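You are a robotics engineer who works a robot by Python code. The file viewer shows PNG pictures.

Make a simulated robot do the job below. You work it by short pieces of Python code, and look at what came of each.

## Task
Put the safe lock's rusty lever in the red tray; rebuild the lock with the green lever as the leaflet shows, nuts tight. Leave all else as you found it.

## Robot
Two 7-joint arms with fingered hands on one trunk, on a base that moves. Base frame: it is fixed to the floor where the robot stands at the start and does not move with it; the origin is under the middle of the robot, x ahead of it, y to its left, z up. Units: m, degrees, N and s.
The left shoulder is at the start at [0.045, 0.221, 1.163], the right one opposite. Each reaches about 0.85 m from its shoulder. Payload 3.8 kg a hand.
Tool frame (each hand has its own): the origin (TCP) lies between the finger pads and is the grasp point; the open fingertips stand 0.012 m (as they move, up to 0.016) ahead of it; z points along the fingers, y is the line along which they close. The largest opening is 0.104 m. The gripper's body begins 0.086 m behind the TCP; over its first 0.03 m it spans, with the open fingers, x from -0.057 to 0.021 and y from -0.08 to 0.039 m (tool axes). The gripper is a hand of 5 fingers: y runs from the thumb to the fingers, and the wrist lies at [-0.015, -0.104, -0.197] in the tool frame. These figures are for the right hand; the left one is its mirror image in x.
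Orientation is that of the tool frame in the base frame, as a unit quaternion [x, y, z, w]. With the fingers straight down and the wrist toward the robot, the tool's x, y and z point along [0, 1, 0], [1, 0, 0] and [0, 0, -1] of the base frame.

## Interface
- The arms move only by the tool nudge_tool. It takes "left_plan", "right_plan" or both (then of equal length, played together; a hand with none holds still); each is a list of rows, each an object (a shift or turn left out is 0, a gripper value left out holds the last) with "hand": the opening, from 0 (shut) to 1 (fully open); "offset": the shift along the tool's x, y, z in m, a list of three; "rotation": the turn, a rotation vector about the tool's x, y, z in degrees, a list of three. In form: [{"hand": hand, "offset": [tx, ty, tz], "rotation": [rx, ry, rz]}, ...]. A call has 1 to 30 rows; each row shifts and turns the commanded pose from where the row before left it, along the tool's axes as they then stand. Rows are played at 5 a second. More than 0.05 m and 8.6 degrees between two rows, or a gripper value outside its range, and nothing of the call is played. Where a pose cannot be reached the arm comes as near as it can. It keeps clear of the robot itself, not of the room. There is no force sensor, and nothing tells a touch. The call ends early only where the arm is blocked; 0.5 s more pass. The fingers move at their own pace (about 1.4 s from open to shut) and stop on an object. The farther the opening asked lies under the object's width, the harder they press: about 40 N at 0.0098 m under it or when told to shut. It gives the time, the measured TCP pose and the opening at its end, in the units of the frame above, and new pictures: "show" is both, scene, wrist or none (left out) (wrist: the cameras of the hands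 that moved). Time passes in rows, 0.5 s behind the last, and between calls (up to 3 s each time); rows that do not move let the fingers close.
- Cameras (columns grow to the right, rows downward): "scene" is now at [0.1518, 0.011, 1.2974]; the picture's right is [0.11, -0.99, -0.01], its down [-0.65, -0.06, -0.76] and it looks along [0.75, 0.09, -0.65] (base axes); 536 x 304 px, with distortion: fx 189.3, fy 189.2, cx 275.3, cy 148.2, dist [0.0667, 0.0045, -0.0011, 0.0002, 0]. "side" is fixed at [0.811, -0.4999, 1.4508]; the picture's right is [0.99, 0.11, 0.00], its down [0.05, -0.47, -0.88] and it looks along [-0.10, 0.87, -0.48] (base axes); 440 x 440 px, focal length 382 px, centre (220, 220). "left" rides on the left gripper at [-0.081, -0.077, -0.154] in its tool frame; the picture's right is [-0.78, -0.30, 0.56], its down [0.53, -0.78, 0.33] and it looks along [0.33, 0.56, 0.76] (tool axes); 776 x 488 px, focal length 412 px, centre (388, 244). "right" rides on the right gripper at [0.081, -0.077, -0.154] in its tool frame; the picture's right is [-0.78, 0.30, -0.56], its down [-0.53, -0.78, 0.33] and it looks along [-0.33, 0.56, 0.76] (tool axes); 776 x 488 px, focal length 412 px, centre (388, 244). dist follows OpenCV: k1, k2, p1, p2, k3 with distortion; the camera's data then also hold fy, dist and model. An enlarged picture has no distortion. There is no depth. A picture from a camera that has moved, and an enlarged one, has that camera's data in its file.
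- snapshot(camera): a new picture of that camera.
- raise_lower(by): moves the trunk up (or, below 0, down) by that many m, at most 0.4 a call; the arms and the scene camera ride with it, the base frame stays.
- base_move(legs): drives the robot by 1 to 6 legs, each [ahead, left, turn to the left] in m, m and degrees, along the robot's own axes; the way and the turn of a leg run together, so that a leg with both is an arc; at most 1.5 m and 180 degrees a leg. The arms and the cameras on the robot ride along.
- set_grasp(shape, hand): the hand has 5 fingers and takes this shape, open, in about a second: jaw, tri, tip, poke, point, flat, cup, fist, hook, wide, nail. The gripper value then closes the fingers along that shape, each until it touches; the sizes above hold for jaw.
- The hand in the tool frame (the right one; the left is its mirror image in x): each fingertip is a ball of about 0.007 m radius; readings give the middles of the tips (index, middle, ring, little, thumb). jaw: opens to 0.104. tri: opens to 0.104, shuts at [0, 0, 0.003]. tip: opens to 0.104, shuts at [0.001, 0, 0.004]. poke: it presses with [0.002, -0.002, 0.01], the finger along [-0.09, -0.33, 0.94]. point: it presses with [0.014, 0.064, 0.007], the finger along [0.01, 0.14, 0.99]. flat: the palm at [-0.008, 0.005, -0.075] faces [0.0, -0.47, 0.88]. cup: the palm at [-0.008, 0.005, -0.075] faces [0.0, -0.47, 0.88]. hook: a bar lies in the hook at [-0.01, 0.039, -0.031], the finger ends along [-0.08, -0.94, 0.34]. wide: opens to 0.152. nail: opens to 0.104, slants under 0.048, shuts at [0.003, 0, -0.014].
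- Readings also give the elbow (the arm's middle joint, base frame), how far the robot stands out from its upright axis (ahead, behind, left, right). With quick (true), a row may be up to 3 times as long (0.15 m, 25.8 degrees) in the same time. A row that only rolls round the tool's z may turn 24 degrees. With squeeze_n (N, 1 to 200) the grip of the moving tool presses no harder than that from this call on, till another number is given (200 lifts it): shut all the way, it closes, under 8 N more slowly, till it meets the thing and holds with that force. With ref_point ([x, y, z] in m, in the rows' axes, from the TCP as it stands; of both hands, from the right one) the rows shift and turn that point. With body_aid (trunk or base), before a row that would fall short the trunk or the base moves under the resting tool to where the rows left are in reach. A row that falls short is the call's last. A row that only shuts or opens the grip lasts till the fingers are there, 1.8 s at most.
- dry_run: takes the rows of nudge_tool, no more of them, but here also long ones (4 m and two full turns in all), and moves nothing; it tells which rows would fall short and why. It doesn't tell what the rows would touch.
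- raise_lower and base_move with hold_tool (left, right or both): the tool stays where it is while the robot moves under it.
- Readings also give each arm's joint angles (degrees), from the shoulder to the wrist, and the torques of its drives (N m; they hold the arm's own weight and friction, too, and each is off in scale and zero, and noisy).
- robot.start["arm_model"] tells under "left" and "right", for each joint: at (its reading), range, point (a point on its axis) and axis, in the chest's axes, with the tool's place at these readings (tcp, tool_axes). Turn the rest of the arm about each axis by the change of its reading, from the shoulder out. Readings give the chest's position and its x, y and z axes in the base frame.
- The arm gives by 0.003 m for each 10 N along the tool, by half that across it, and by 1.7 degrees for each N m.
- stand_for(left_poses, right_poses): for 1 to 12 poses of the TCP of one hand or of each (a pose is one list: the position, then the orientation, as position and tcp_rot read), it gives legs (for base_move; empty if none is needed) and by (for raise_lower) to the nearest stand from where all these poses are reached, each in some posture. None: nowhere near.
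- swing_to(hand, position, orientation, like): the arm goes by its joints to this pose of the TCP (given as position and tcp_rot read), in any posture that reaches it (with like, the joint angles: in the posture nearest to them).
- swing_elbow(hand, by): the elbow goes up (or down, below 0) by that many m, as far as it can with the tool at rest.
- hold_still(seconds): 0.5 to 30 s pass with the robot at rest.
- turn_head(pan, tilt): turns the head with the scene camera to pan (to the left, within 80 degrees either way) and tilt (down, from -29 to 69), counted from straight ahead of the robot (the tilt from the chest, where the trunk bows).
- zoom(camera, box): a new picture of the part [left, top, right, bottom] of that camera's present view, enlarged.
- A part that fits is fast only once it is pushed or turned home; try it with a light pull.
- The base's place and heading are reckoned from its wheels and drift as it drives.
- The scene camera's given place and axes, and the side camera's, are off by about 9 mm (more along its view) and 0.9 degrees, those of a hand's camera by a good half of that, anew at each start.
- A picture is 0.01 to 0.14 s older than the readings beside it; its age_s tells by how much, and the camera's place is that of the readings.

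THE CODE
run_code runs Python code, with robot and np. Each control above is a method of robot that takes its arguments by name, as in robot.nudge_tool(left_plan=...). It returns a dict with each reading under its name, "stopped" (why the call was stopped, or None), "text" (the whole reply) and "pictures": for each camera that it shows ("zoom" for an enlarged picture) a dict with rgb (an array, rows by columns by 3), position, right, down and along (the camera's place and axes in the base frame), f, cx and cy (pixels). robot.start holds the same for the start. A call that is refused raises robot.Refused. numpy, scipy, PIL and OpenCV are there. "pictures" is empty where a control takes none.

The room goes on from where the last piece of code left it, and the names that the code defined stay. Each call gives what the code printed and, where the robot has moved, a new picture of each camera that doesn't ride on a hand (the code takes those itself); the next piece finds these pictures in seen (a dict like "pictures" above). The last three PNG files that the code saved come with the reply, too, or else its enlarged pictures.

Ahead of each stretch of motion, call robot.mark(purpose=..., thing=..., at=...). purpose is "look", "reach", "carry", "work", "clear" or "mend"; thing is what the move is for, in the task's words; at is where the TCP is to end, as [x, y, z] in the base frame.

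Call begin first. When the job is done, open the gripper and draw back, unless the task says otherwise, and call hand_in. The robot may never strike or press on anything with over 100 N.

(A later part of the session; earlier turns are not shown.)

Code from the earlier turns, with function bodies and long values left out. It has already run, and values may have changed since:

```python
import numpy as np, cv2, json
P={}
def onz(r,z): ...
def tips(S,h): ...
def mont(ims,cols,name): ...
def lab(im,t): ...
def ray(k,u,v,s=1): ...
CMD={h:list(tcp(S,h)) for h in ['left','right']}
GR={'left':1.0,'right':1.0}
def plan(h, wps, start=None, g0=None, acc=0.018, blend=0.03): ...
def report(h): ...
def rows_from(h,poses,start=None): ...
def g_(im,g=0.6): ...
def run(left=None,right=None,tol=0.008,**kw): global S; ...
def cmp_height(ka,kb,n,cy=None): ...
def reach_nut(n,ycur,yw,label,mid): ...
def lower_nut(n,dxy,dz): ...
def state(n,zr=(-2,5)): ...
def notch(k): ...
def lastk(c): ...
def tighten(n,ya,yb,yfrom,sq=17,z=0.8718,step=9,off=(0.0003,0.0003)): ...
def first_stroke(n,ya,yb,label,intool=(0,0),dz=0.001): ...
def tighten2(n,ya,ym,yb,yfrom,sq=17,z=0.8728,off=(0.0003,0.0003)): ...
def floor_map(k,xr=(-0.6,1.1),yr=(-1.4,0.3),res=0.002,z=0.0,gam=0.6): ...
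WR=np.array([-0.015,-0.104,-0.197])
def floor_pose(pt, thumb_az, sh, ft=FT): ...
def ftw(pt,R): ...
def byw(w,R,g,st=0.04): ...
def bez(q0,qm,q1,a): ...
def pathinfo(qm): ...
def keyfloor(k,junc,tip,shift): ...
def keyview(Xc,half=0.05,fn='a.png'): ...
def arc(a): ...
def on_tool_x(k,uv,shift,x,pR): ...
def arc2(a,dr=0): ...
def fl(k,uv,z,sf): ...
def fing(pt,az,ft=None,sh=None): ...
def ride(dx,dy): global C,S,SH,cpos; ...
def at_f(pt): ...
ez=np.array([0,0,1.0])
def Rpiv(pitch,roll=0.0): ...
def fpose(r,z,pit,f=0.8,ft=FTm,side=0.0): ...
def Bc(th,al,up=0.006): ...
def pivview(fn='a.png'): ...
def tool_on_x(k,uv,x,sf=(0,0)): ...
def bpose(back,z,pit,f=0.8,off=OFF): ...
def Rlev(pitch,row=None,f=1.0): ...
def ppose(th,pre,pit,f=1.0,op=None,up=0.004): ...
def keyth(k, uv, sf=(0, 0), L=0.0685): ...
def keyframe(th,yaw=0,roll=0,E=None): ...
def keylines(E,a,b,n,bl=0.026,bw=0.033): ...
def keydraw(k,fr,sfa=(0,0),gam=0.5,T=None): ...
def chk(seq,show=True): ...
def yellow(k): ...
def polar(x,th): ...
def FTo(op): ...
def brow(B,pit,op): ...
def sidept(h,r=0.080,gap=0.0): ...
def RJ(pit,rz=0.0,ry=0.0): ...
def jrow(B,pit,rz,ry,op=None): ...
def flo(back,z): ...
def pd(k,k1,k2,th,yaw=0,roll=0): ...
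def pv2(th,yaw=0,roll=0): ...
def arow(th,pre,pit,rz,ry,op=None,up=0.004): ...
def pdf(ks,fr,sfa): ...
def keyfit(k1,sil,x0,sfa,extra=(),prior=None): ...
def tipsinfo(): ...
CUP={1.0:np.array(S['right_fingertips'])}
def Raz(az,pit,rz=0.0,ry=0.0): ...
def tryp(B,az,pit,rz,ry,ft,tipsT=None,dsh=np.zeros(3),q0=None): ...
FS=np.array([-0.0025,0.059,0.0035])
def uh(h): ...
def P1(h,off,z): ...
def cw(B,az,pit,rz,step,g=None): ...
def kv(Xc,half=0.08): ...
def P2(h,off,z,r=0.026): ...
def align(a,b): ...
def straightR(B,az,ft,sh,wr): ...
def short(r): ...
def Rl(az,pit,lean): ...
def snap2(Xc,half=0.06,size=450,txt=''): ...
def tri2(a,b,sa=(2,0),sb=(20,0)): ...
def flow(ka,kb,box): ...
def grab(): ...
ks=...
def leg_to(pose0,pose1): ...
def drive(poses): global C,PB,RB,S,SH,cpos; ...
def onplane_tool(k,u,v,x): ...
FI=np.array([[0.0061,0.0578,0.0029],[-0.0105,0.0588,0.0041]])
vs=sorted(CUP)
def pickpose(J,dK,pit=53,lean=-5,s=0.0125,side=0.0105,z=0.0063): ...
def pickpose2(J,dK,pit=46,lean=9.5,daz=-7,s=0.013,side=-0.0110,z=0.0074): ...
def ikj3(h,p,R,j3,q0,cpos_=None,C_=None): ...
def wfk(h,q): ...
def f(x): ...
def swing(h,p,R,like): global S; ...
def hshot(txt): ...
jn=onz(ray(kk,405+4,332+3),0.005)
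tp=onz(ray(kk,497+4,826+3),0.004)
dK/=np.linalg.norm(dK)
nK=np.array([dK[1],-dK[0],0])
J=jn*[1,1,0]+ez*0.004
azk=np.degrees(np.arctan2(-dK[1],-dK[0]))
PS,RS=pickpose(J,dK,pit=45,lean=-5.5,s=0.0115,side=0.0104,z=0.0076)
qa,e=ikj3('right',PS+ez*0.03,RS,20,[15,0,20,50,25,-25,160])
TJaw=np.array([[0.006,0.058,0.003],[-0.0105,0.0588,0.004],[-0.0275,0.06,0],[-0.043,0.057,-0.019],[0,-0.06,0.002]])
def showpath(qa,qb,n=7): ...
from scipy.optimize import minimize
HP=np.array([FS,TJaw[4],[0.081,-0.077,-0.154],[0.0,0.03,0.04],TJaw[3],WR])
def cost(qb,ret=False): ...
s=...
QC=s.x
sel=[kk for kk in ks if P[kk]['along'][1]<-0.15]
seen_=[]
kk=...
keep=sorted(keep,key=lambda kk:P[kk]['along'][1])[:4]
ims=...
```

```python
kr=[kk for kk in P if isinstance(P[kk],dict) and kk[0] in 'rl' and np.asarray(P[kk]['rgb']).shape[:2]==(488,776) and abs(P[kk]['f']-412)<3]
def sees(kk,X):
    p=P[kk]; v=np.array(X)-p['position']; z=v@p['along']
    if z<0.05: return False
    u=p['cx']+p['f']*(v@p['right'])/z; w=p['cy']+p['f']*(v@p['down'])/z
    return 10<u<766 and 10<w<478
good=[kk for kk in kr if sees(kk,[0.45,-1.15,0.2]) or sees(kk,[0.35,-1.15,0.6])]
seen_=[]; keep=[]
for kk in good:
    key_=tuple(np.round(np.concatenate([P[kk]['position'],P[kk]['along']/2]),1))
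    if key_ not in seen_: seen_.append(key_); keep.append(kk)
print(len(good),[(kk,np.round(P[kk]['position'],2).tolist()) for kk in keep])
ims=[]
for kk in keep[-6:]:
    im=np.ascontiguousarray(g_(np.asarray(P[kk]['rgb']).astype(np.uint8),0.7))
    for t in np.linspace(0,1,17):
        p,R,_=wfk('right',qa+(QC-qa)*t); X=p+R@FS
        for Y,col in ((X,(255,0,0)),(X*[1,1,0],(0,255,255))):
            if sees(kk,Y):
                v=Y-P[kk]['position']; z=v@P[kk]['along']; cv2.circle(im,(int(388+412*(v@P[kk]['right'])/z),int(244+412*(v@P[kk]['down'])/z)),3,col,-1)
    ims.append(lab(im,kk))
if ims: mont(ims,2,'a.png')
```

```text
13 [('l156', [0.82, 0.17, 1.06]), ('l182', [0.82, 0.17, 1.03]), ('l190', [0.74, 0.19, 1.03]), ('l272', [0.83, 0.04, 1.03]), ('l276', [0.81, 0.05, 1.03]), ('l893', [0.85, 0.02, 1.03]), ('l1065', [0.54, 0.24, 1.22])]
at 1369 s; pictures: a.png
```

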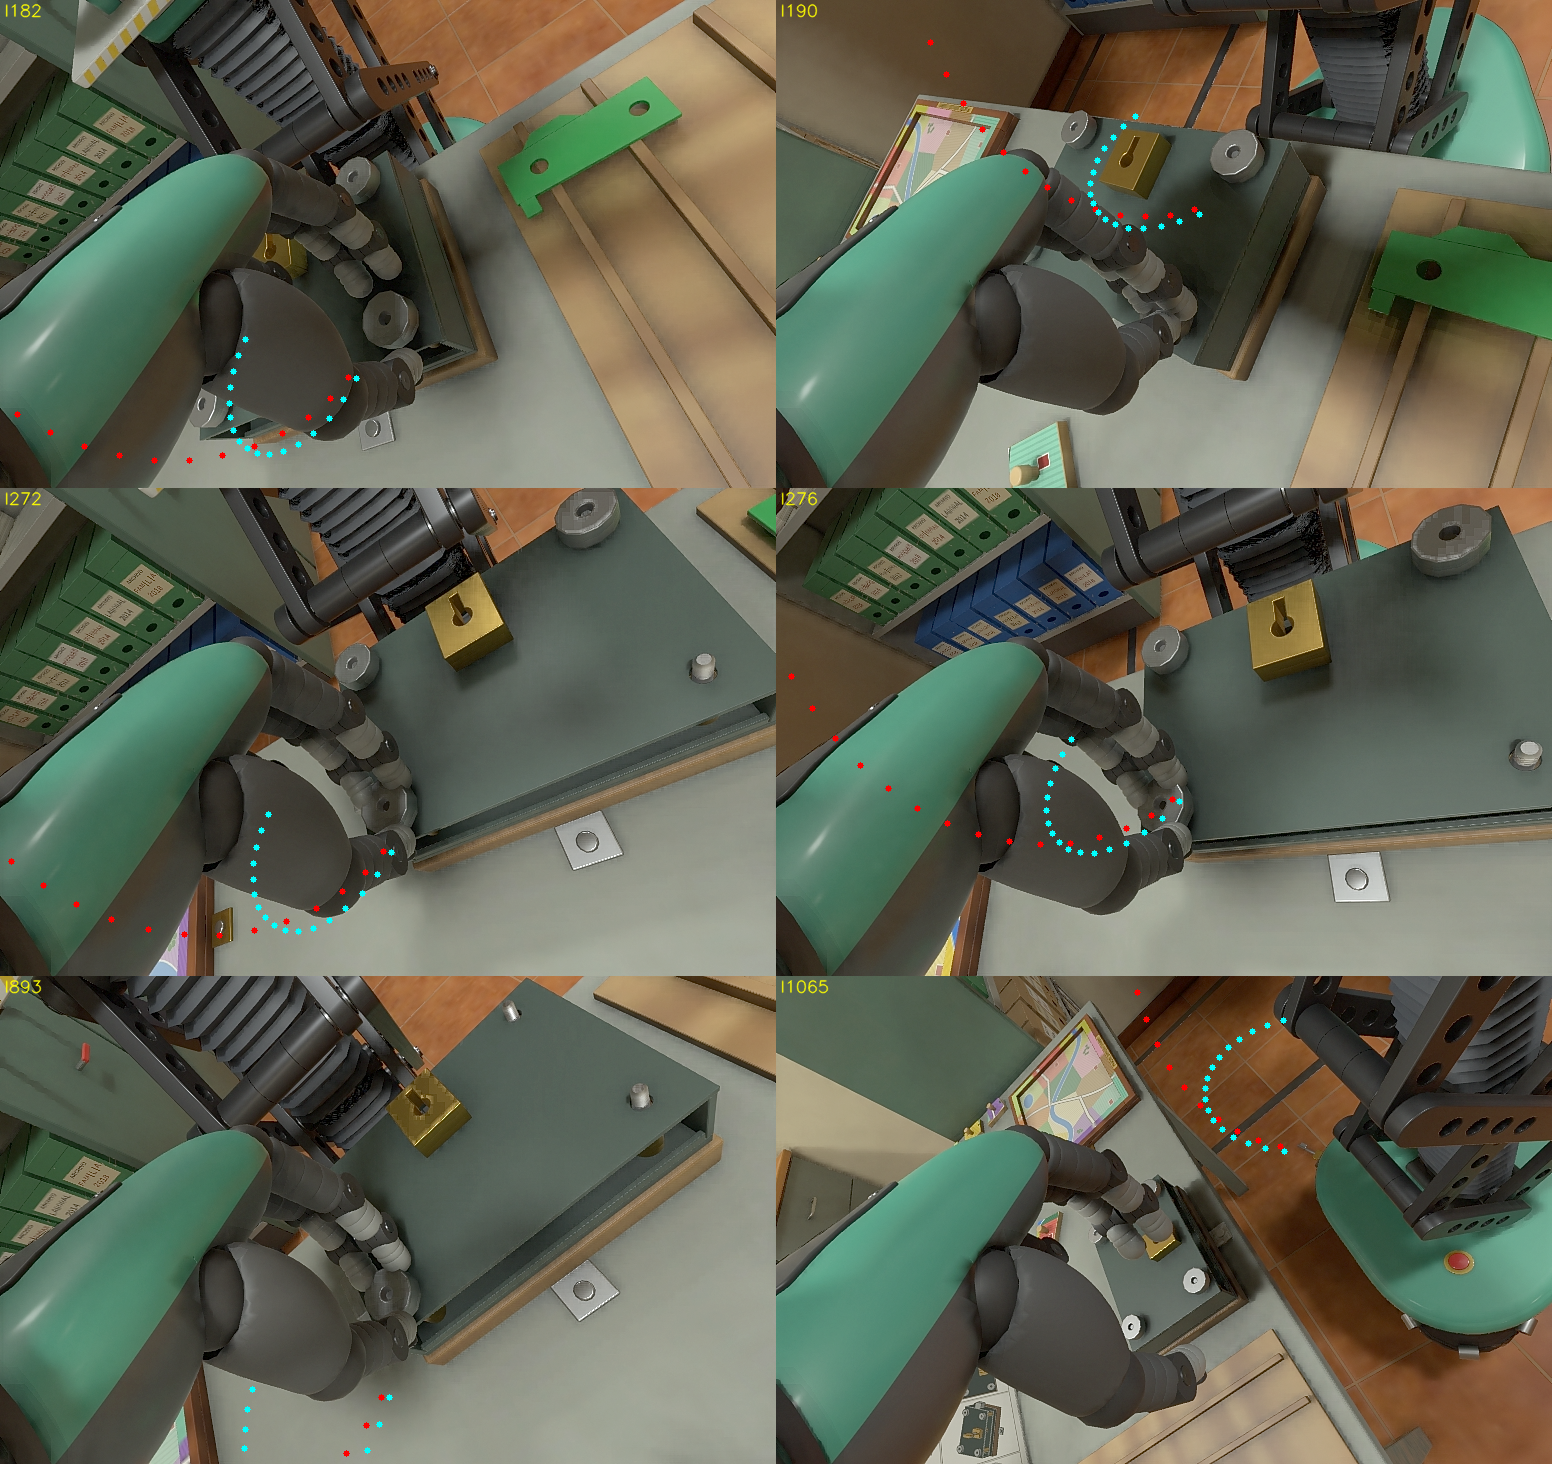

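```python
robot.mark(purpose='mend',thing='key on the floor',at=[float(a) for a in PS])
S=robot.set_grasp(shape='cup',hand='right'); GR['right']=1.0; print(S['stopped'])
def tohover(PS,RS,h=0.0115):
    hov=PS+ez*h
    rows=plan('right',[(hov+ez*0.008,RS,None,0.008),(hov,RS,None,0.005)]); N=len(rows)
    rows=[(p,R,max(0.02,1-0.98*(i+1)/min(N,6))) for i,(p,R,g) in enumerate(rows)]
    zs=[]
    for p,R,g in rows:
        T=np.array([[np.interp(g,vs,[CUP[v][i,j] for v in vs]) for j in range(3)] for i in range(5)]); zs.append(round(float((T[:3]@R.T+p)[:,2].min()),3))
    r=robot.dry_run(right_plan=rows_from('right',rows+[(PS,RS,None)])); print(N,short(r),zs)
    assert short(r)=='OK' and min(zs[:-1])>0.0145
    run(right=rows,squeeze_n=200); tipsinfo()
tohover(PS,RS)
k2,k=kv(J+0.02*dK,0.06)
```

```text
None
7 OK [0.029, 0.024, 0.02, 0.017, 0.016, 0.018, 0.014]
right t=1371.8 cmd=[ 0.5885 -0.6123  0.0624] err_mm=[0.5 0.5 0. ] err_deg=[ 0.07  0.11 -0.23] w=0.0003 q=[18.0, 0.5, 18.6, 40.1, 25.9, -21.5, 163.5] tq=[0.0, 2.37, 2.08, 3.36, -0.21, -0.05, 0.09] stopped=None
cup 0.0003 [[0.0149, 0.0724, -0.0049], [-0.0091, 0.0375, 0.0099], [-0.0301, 0.0338, 0.003], [-0.0542, 0.0397, -0.0151], [0.0437, 0.0461, -0.0388]] spacing [0.0449 0.0224 0.0307] L [0.2625 0.2507 0.2433 0.2351 0.2258]
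[[0.5334, -0.6085, 0.0136], [0.573, -0.5951, 0.03], [0.5757, -0.575, 0.0395]]
at 1372 s; pictures: scene, side, a.png
```

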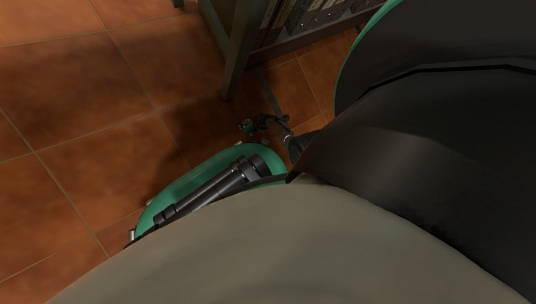

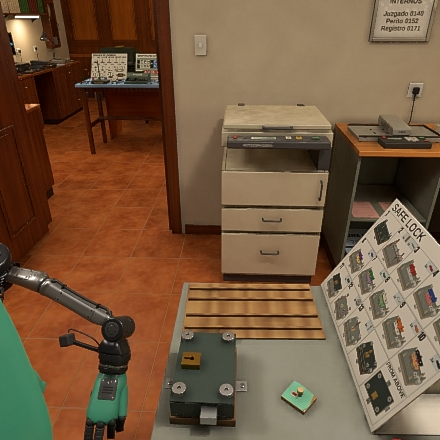

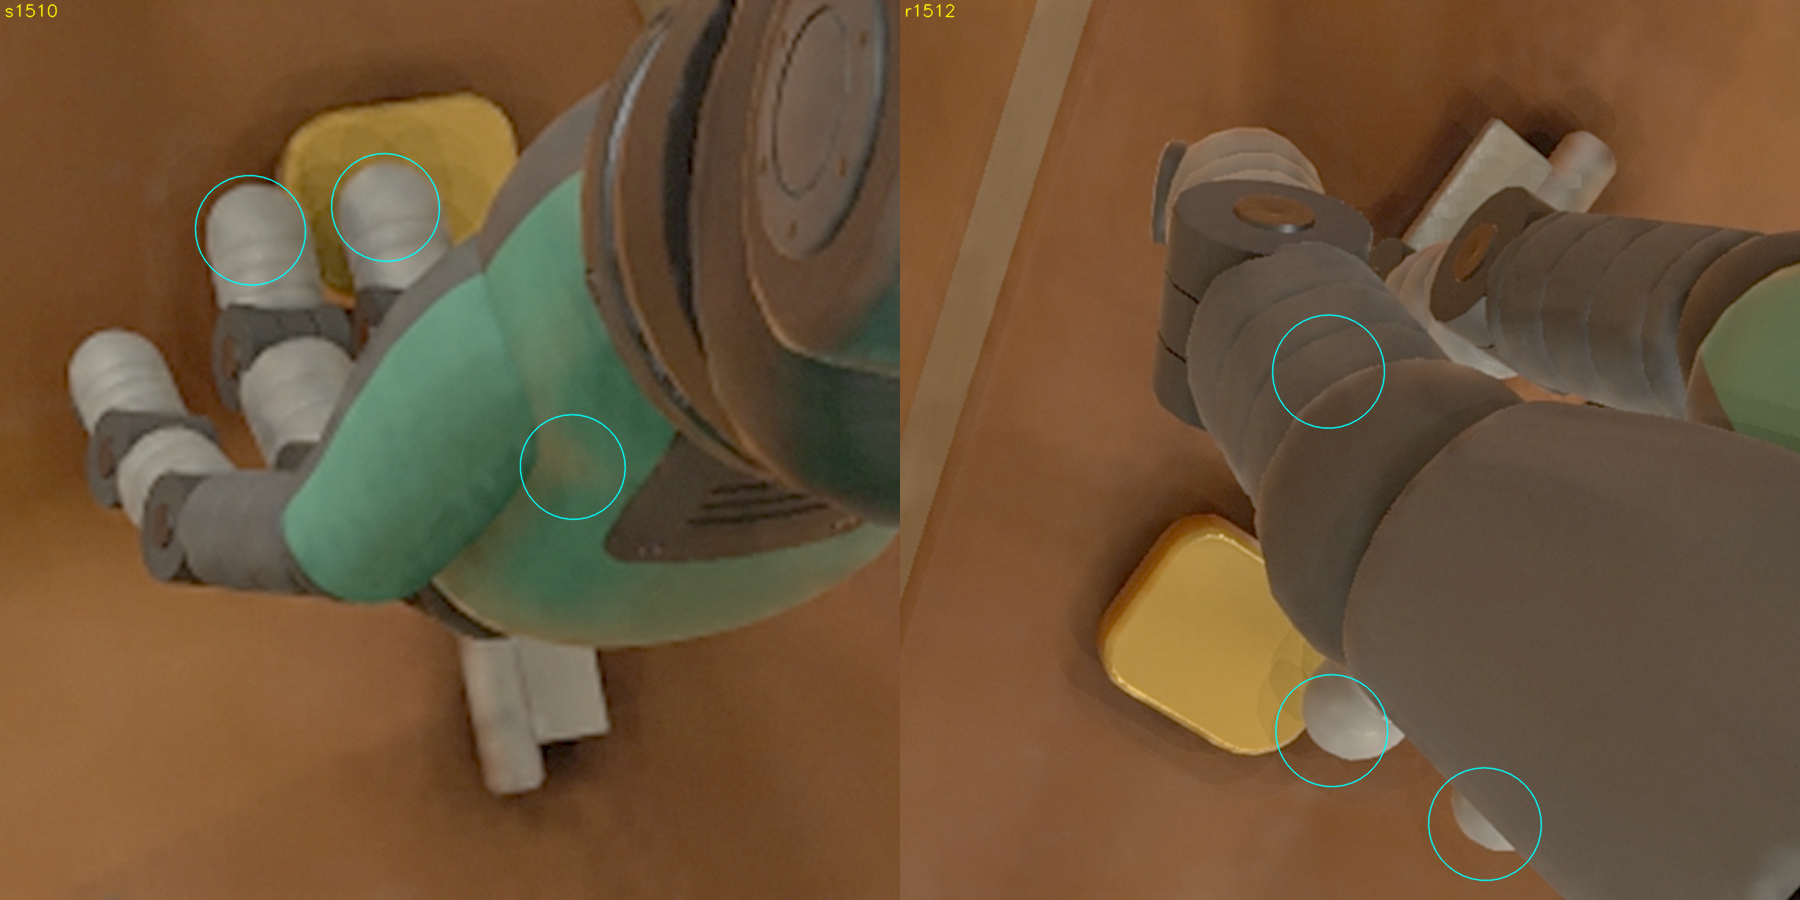

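```python
hov=PS+ez*0.0115
run(right=[(hov+ez*0.005,RS,0.1),(hov+ez*0.009,RS,0.12),(hov+ez*0.009,RS,0.12),(hov+ez*0.009,RS,0.05),(hov+ez*0.008,RS,0.02),(hov+ez*0.005,RS,0.02),(hov+ez*0.001,RS,0.02)]); tipsinfo()
k2,k=kv(J+0.02*dK,0.06)
```

```text
right t=1374.2 cmd=[ 0.5885 -0.6123  0.0634] err_mm=[-0.7 -1.1  0.1] err_deg=[ 0.07  0.11 -0.23] w=0.0013 q=[17.8, 0.4, 18.9, 40.4, 25.8, -21.7, 163.3] tq=[0.34, 2.45, 1.48, 3.07, -0.07, 0.13, 0.11] stopped=None
cup 0.0013 [[0.0145, 0.0566, -0.0001], [-0.0095, 0.0647, 0.0061], [-0.0325, 0.057, 0.0003], [-0.0549, 0.0426, -0.0167], [0.0542, 0.041, -0.0344]] spacing [0.0261 0.0249 0.0316] L [0.2558 0.2641 0.2553 0.2358 0.2286]
[[0.5463, -0.614, 0.0224], [0.5509, -0.5895, 0.0147], [0.5576, -0.5685, 0.0264]]
at 1374 s; pictures: scene, side, a.png
```

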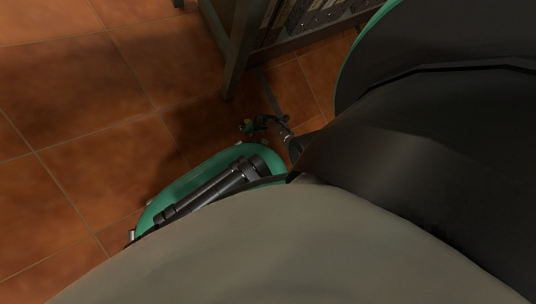

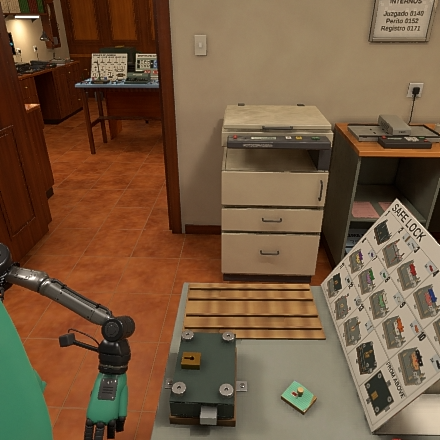

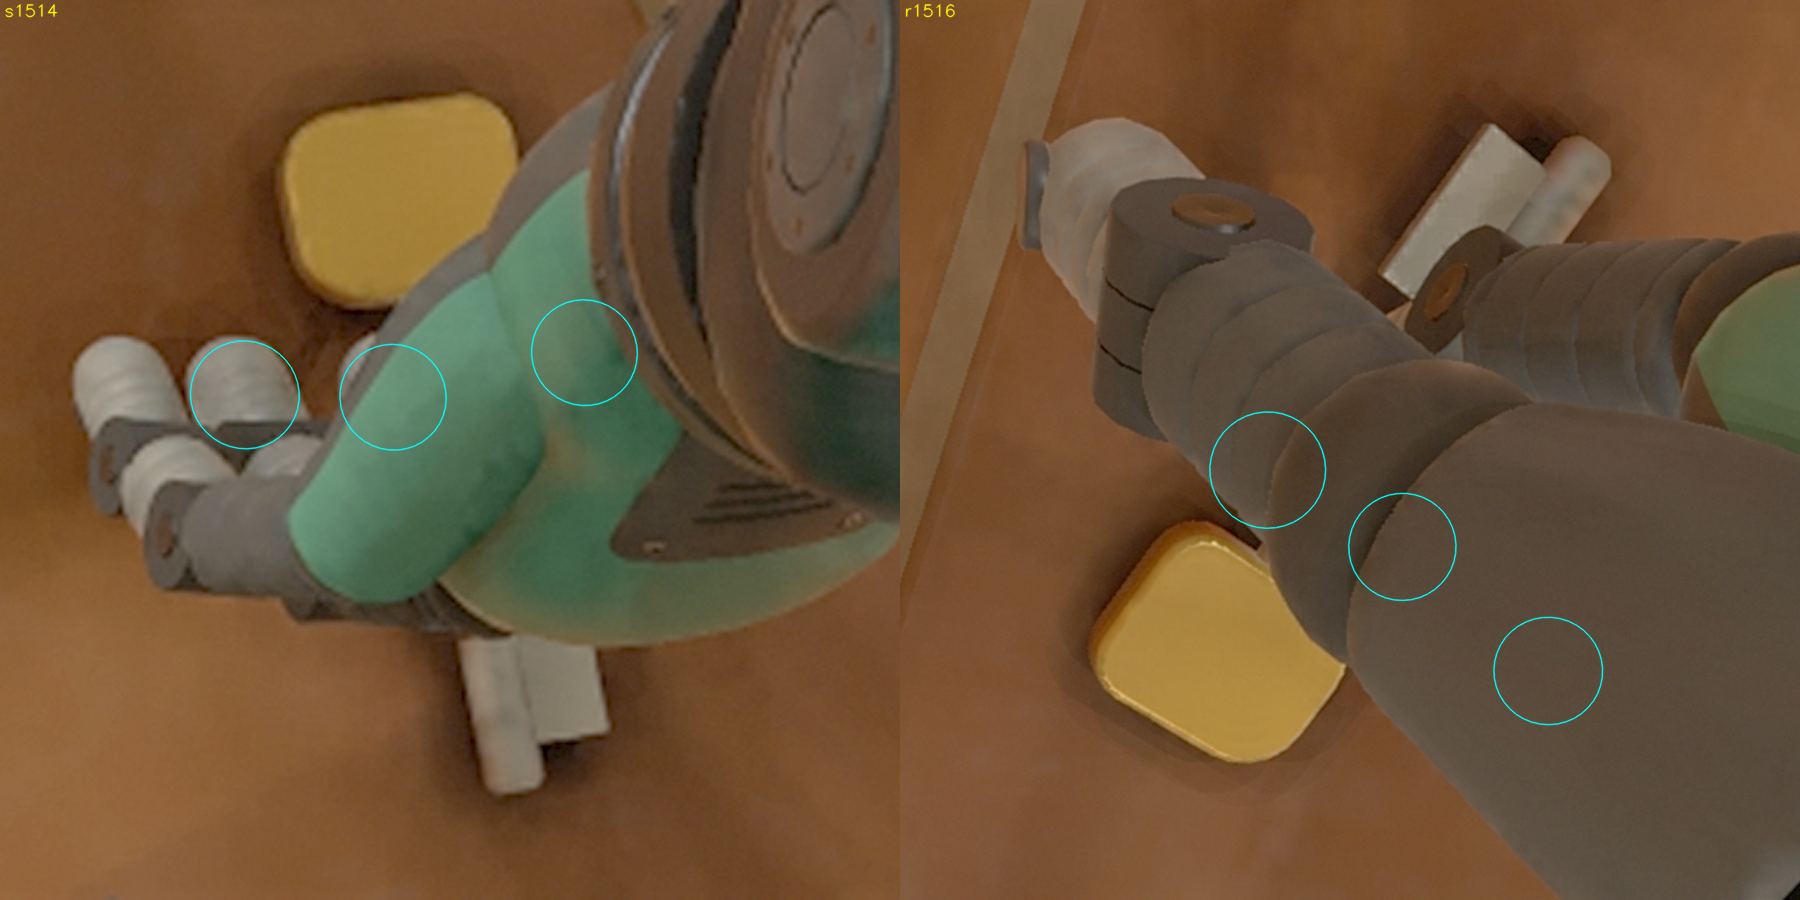

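```python
Tt=tips(S,'right')
mi=onz(ray(k2,391,382),Tt[1][2]); tp=onz(ray(k2,517,790),0.004); jn=tp-0.0678*dK
s_m=float((mi-jn)@dK); n_m=float((mi-jn)@nK); print('middle',round(s_m*1000,1),round(n_m*1000,1),tp)
corr=(0.0108-s_m)*dK+(0.0102-n_m)*nK; print(corr)
assert np.linalg.norm(corr)<0.004
PS2=PS+corr
ims=[]
run(right=[(PS2+ez*z,RS,None) for z in (0.0085,0.0055,0.0025,0.0)],tol=0.012)
tipsinfo(); print(np.round(tips(S,'right')[:3],4).tolist()); ims+=snap2(J+0.015*dK,txt='down')
S=robot.set_grasp(shape='jaw',hand='right'); GR['right']=1.0; report('right'); tipsinfo(); print(np.round(tips(S,'right')[:3],4).tolist())
mont(ims,2,'b.png')
k2,k=kv(J+0.015*dK,0.05)
```

```text
middle 12.3 9.0 [ 0.4968 -0.5857  0.004 ]
[0.0017 0.0008 0.    ]
right t=1375.9 cmd=[ 0.5902 -0.6115  0.0509] err_mm=[-5.9 -0.4 -0.2] err_deg=[ 0.92  2.02 -0.14] w=0.0 q=[23.3, 2.7, 17.5, 29.6, 31.6, -19.4, 158.6] tq=[3.88, 3.83, 1.47, 3.33, -0.17, 2.4, 0.04] stopped=None
cup 0.0 [[0.0145, 0.0566, -0.0001], [-0.0097, 0.055, 0.0091], [-0.0325, 0.057, 0.0003], [-0.0549, 0.0426, -0.0167], [0.0542, 0.041, -0.0344]] spacing [0.0259 0.0245 0.0316] L [0.2558 0.2604 0.2553 0.2358 0.2286]
[[0.5414, -0.6119, 0.011], [0.5546, -0.5898, 0.0079], [0.5528, -0.5665, 0.0153]]
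right t=1376.8 cmd=[ 0.5902 -0.6115  0.0509] err_mm=[-8.4 -3.1 -3. ] err_deg=[ 0.11  2.81 -0.05] w=0.0984 q=[24.2, 2.8, 18.1, 28.0, 28.4, -19.0, 160.8] tq=[5.01, 0.57, 0.54, 4.81, 0.28, 2.1, -0.03] stopped=None
jaw 0.0984 [[0.0084, 0.0552, 0.004], [-0.012, 0.0561, 0.004], [-0.0277, 0.0598, -0.0003], [-0.0439, 0.0537, -0.0173], [0.0065, -0.0561, 0.0025]] spacing [0.0204 0.0167 0.0243] L [0.2575 0.257  0.2563 0.2408 0.2063]
[[0.5436, -0.6101, 0.0073], [0.5479, -0.5902, 0.0084], [0.5462, -0.5737, 0.0105]]
[[0.5436, -0.6101, 0.0073], [0.5479, -0.5902, 0.0084], [0.5462, -0.5737, 0.0105]]
at 1377 s; pictures: scene, side, b.png, a.png
```

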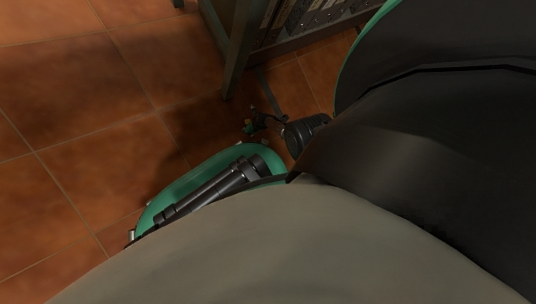

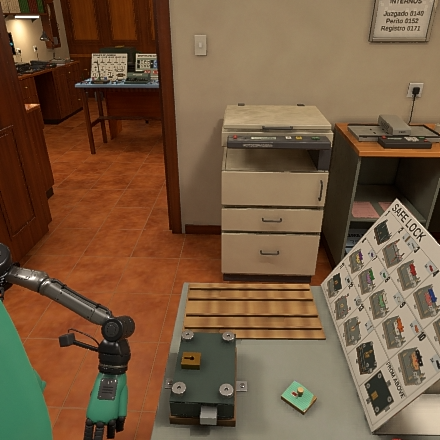

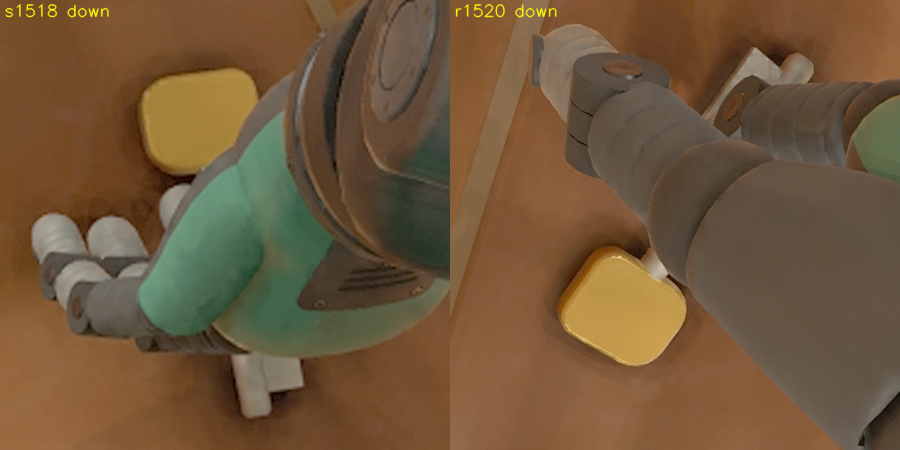

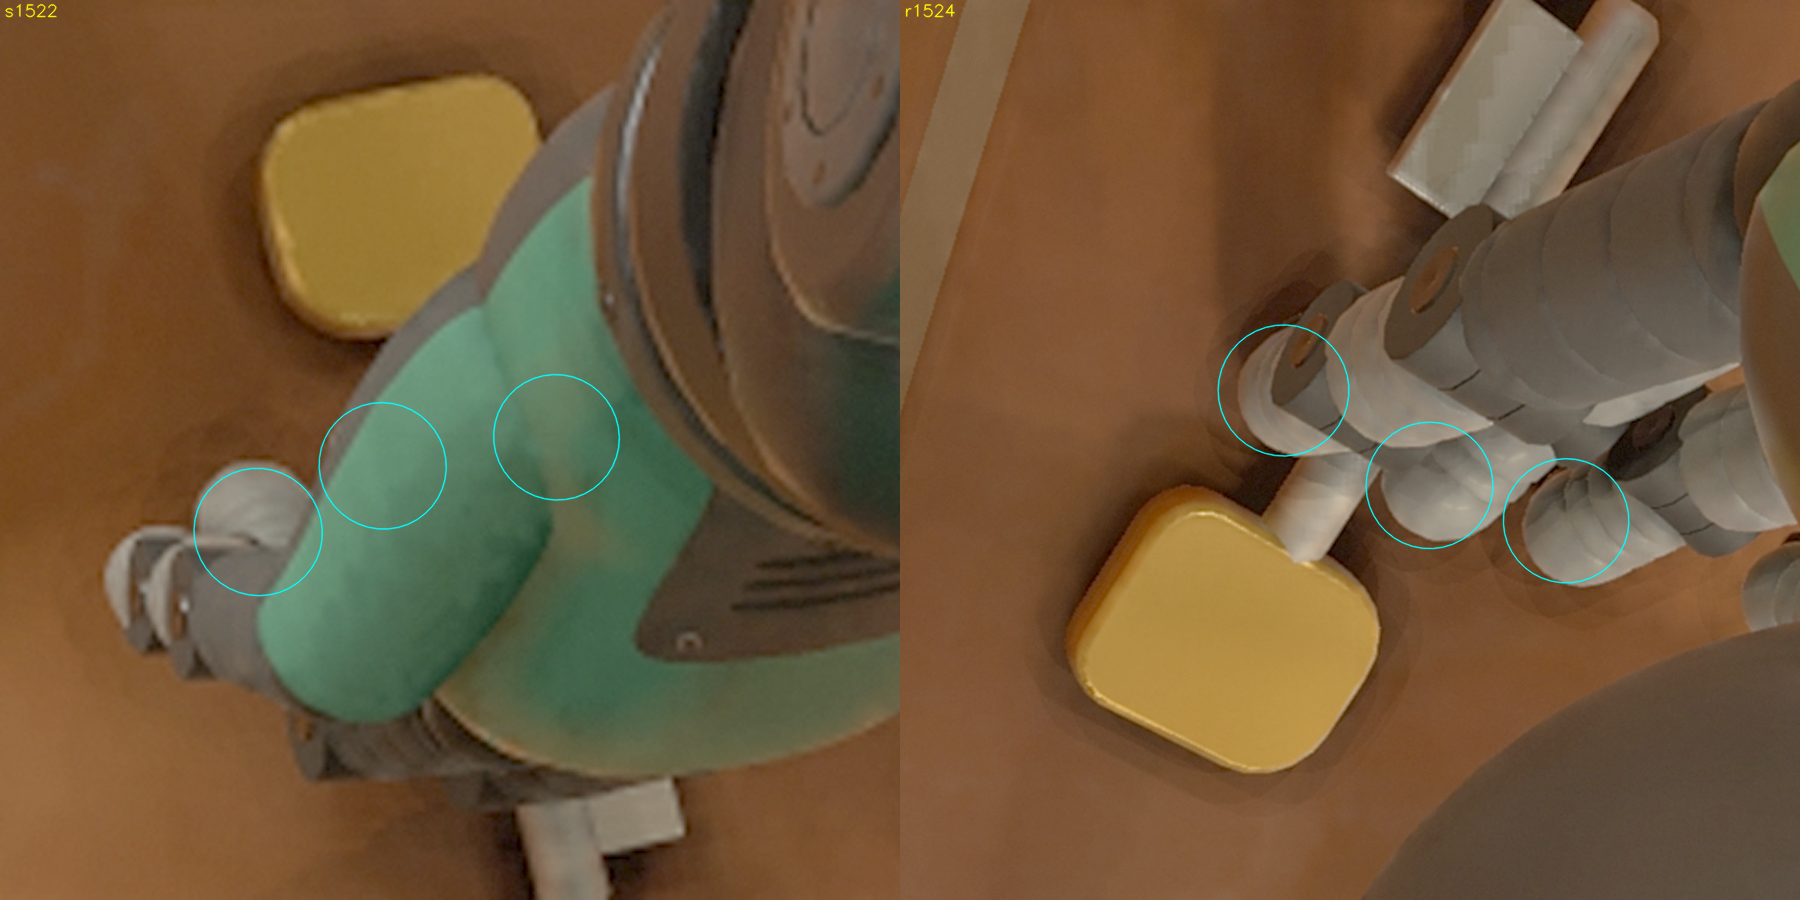

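```python
pc=CMD['right'][0].copy(); Tt=tips(S,'right')
sh=(Tt[:2].mean(0)-(pc+RS@FI.mean(0)))*[1,1,0]; print(sh,sh@dK,sh@nK)
sh2=(sh@dK)*dK*1.0+(sh@nK)*nK*0.65
run(right=[(pc+sh2*t,RS,None) for t in (0.4,0.8,1.0)],tol=0.012); tipsinfo(); print(np.round(tips(S,'right')[:3],4).tolist())
k2,k=kv(J+0.015*dK,0.05)
```

```text
[-0.0084 -0.0041  0.    ] 0.007172107831695336 -0.005941070684924942
right t=1377.9 cmd=[ 0.5823 -0.6135  0.0509] err_mm=[ 0.5 -2.3 -0.3] err_deg=[-0.26  1.28 -0.11] w=0.0948 q=[22.4, 2.5, 17.9, 30.3, 30.7, -18.0, 158.7] tq=[1.67, -1.73, 0.2, 2.38, 0.39, -0.04, 0.09] stopped=None
jaw 0.0948 [[0.006, 0.0581, 0.0034], [-0.0109, 0.0601, 0.0042], [-0.0271, 0.0587, -0.0003], [-0.044, 0.0566, -0.0189], [0.0002, -0.0582, 0.0007]] spacing [0.017  0.0169 0.0252] L [0.2586 0.2597 0.2556 0.2416 0.2035]
[[0.5438, -0.6085, 0.0076], [0.5471, -0.5918, 0.0071], [0.5489, -0.5759, 0.0127]]
[[0.5438, -0.6085, 0.0076], [0.5471, -0.5918, 0.0071], [0.5489, -0.5759, 0.0127]]
at 1378 s; pictures: scene, side, a.png
```

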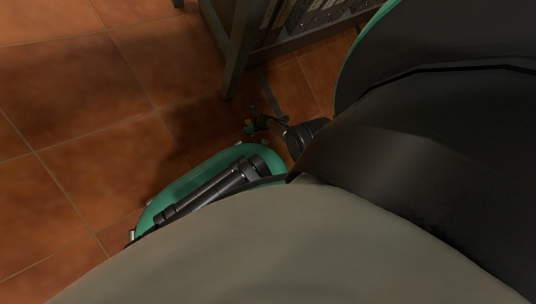

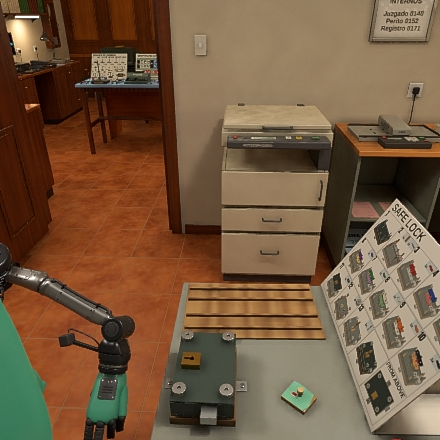

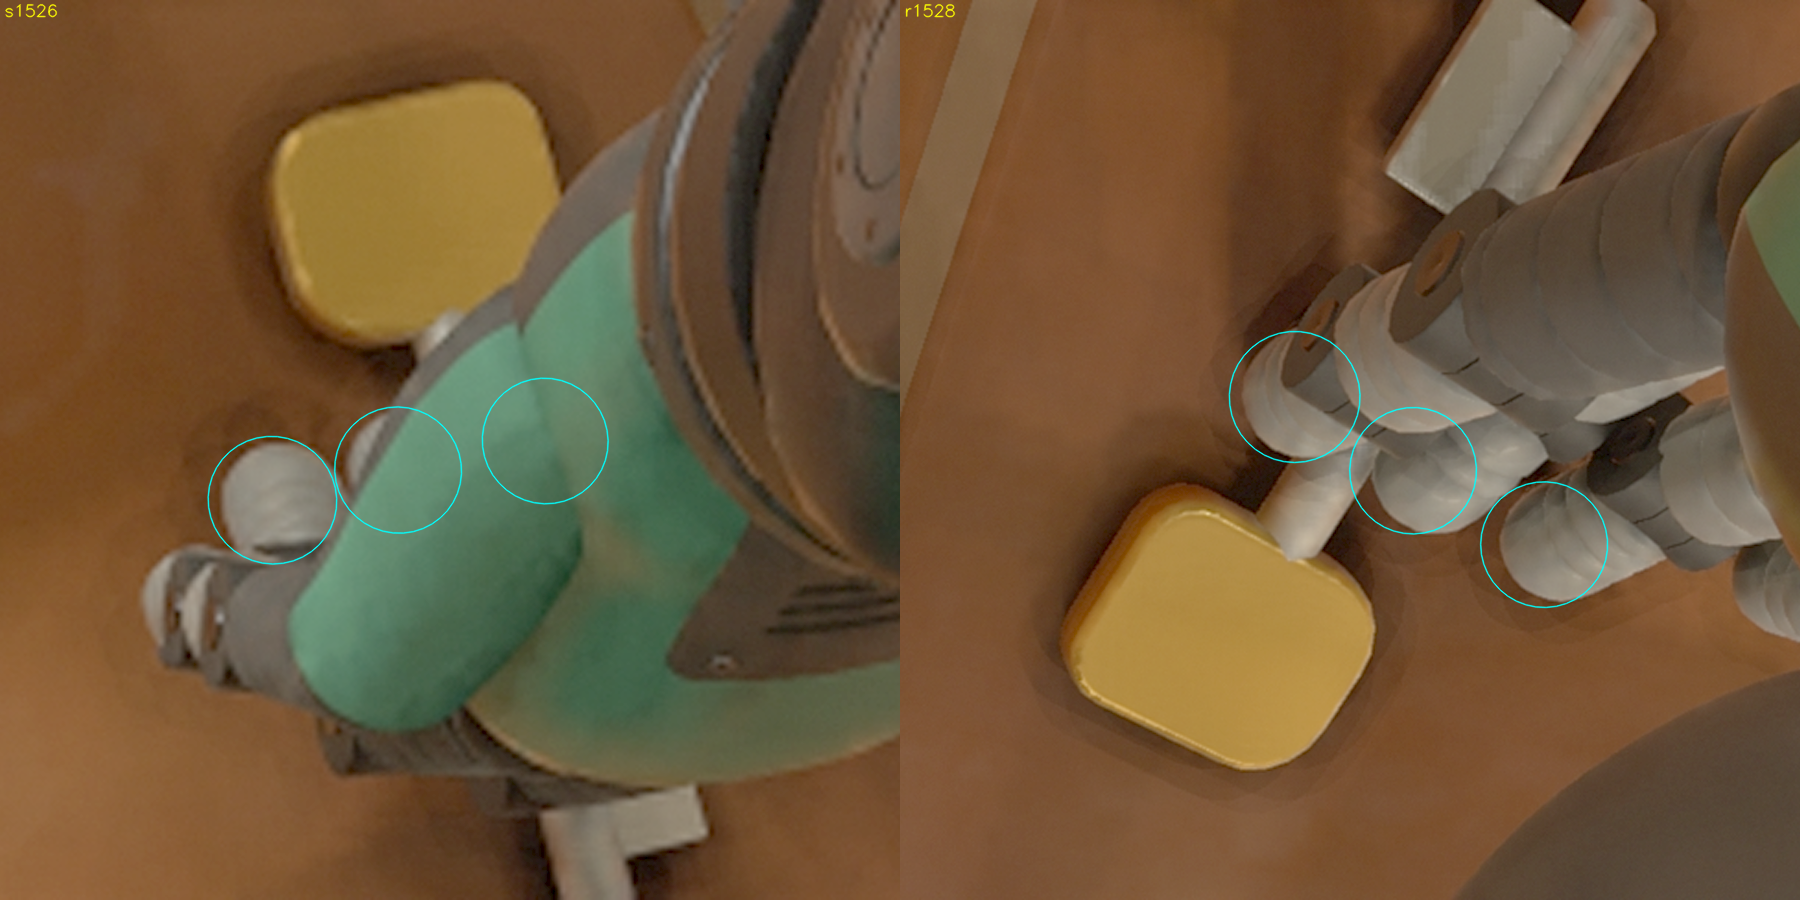

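```python
def warp_to(ka,kb):
    a,b=P[ka],P[kb]; s=b['f']/a['f']; M=np.array([[s,0,b['cx']-a['cx']*s],[0,s,b['cy']-a['cy']*s]])
    return cv2.warpAffine(np.asarray(a['rgb']).astype(np.uint8),M,b['rgb'].shape[1::-1],flags=cv2.INTER_CUBIC)
def cmpf(ka,kb,boxes):
    P['tmp']=dict(P[kb]); P['tmp']['rgb']=warp_to(ka,kb)
    return {nm:flow(kb,'tmp',bx_) for nm,bx_ in boxes.items()}
boxes={'palm':(820,150,880,300),'indexDIP':(385,285,450,385),'indextip':(340,370,420,450),'middle':(500,470,600,535),'ring':(600,500,700,605),'PIPidx':(490,220,580,330)}
for ka in ('r1496','r1476','r1524'): print(ka,cmpf(ka,'r1528',boxes))
A=g_(warp_to('r1496','r1528'),0.55); B_=g_(np.asarray(P['r1528']['rgb']).astype(np.uint8),0.55)
crop=lambda im: cv2.resize(np.ascontiguousarray(im[230:630,310:760]),None,fx=2,fy=2,interpolation=cv2.INTER_CUBIC)
mont([crop(A),crop(B_)],2,'a.png')
```

```text
r1496 {'palm': (0.0, -0.5, 0.984), 'indexDIP': (2.0, 0.75, 0.831), 'indextip': (1.25, -0.75, 0.835), 'middle': (-5.75, 6.75, 0.977), 'ring': (2.25, 1.25, 0.968), 'PIPidx': (-0.5, 2.75, 0.641)}
r1476 {'palm': (0.0, -0.25, 0.981), 'indexDIP': (10.25, -12.25, 0.848), 'indextip': (-1.75, -20.0, 0.763), 'middle': (-8.0, 4.0, 0.96), 'ring': (2.5, -1.25, 0.974), 'PIPidx': (11.25, -18.25, 0.867)}
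r1524 {'palm': (0.0, -0.25, 0.986), 'indexDIP': (-20.0, 12.25, 0.831), 'indextip': (-20.0, 17.5, 0.792), 'middle': (-6.25, 20.0, 0.901), 'ring': (5.0, 2.0, 0.964), 'PIPidx': (-20.0, 20.0, 0.741)}
at 1378 s; pictures: a.png
```

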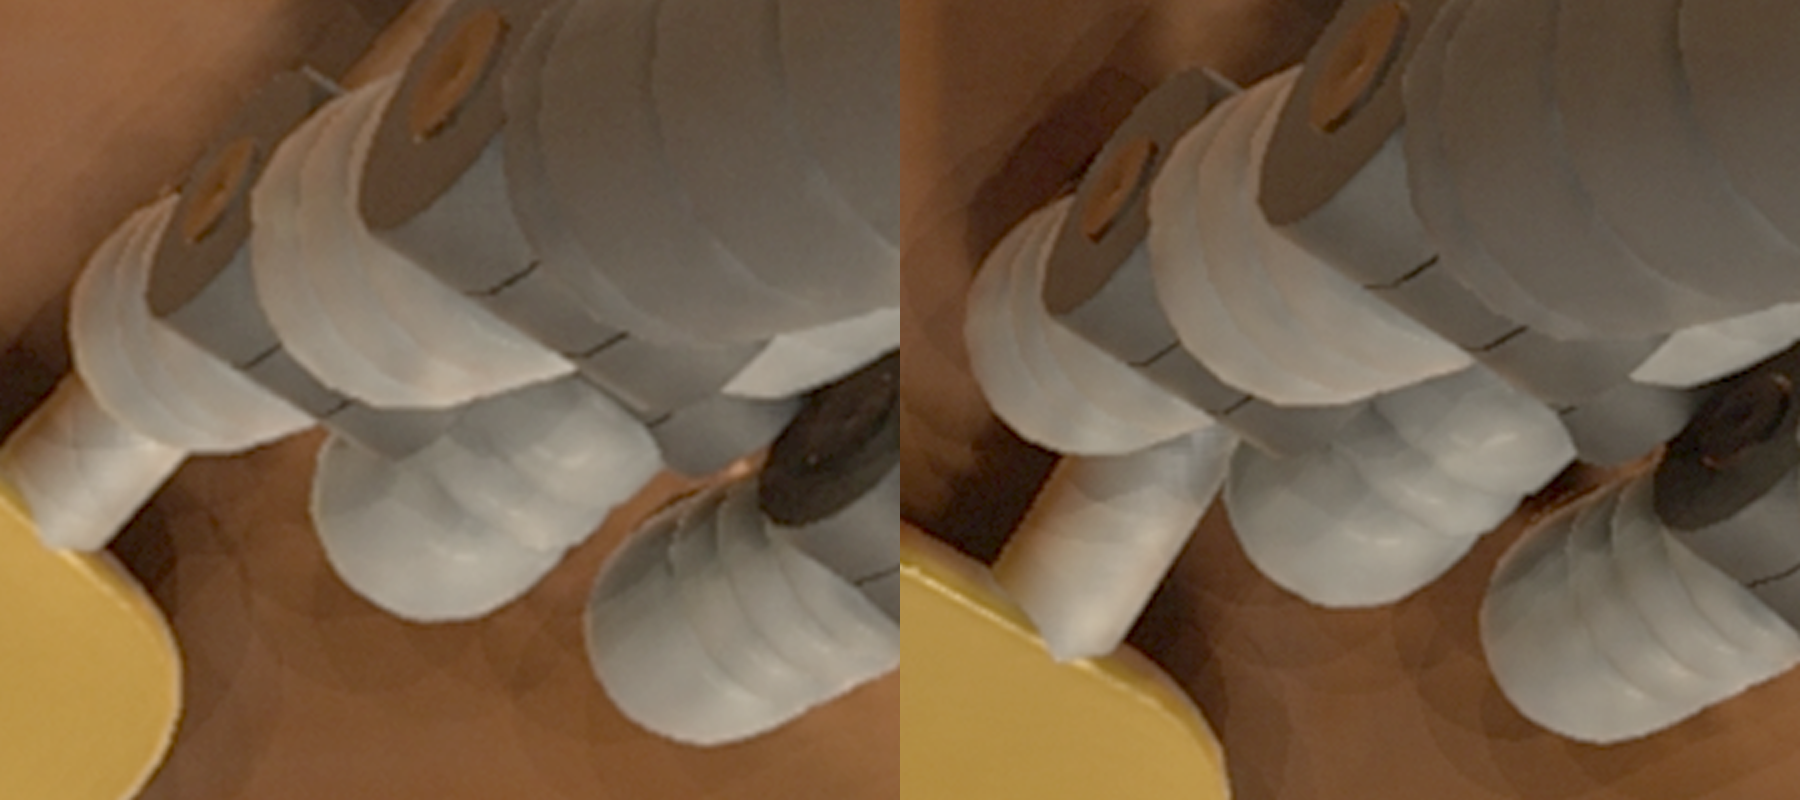

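```python
pc=CMD['right'][0].copy()
run(right=[(pc+ez*z,RS,None) for z in (0.002,0.007,0.014,0.02)]); tipsinfo(); print(np.round(tips(S,'right')[:3],4).tolist())
k2,k=kv(J+0.02*dK+ez*0.015,0.06)
```

```text
right t=1381.6 cmd=[ 0.5823 -0.6135  0.0709] err_mm=[ 0.6 -0.5 -0.9] err_deg=[ 0.15  0.09 -0.02] w=0.0967 q=[14.9, -1.0, 20.3, 45.8, 23.8, -23.9, 164.1] tq=[0.71, 2.39, 1.35, 3.4, 0.11, 0.27, 0.06] stopped=None
jaw 0.0967 [[0.0057, 0.0549, 0.004], [-0.011, 0.0592, 0.0043], [-0.0271, 0.0587, -0.0003], [-0.044, 0.0566, -0.0189], [0.0002, -0.0582, 0.0007]] spacing [0.0172 0.0168 0.0252] L [0.2571 0.2592 0.2556 0.2416 0.2035]
[[0.5475, -0.607, 0.0281], [0.5488, -0.5898, 0.0265], [0.5497, -0.5739, 0.0316]]
[[0.5475, -0.607, 0.0281], [0.5488, -0.5898, 0.0265], [0.5497, -0.5739, 0.0316]]
at 1382 s; pictures: scene, side, a.png
```

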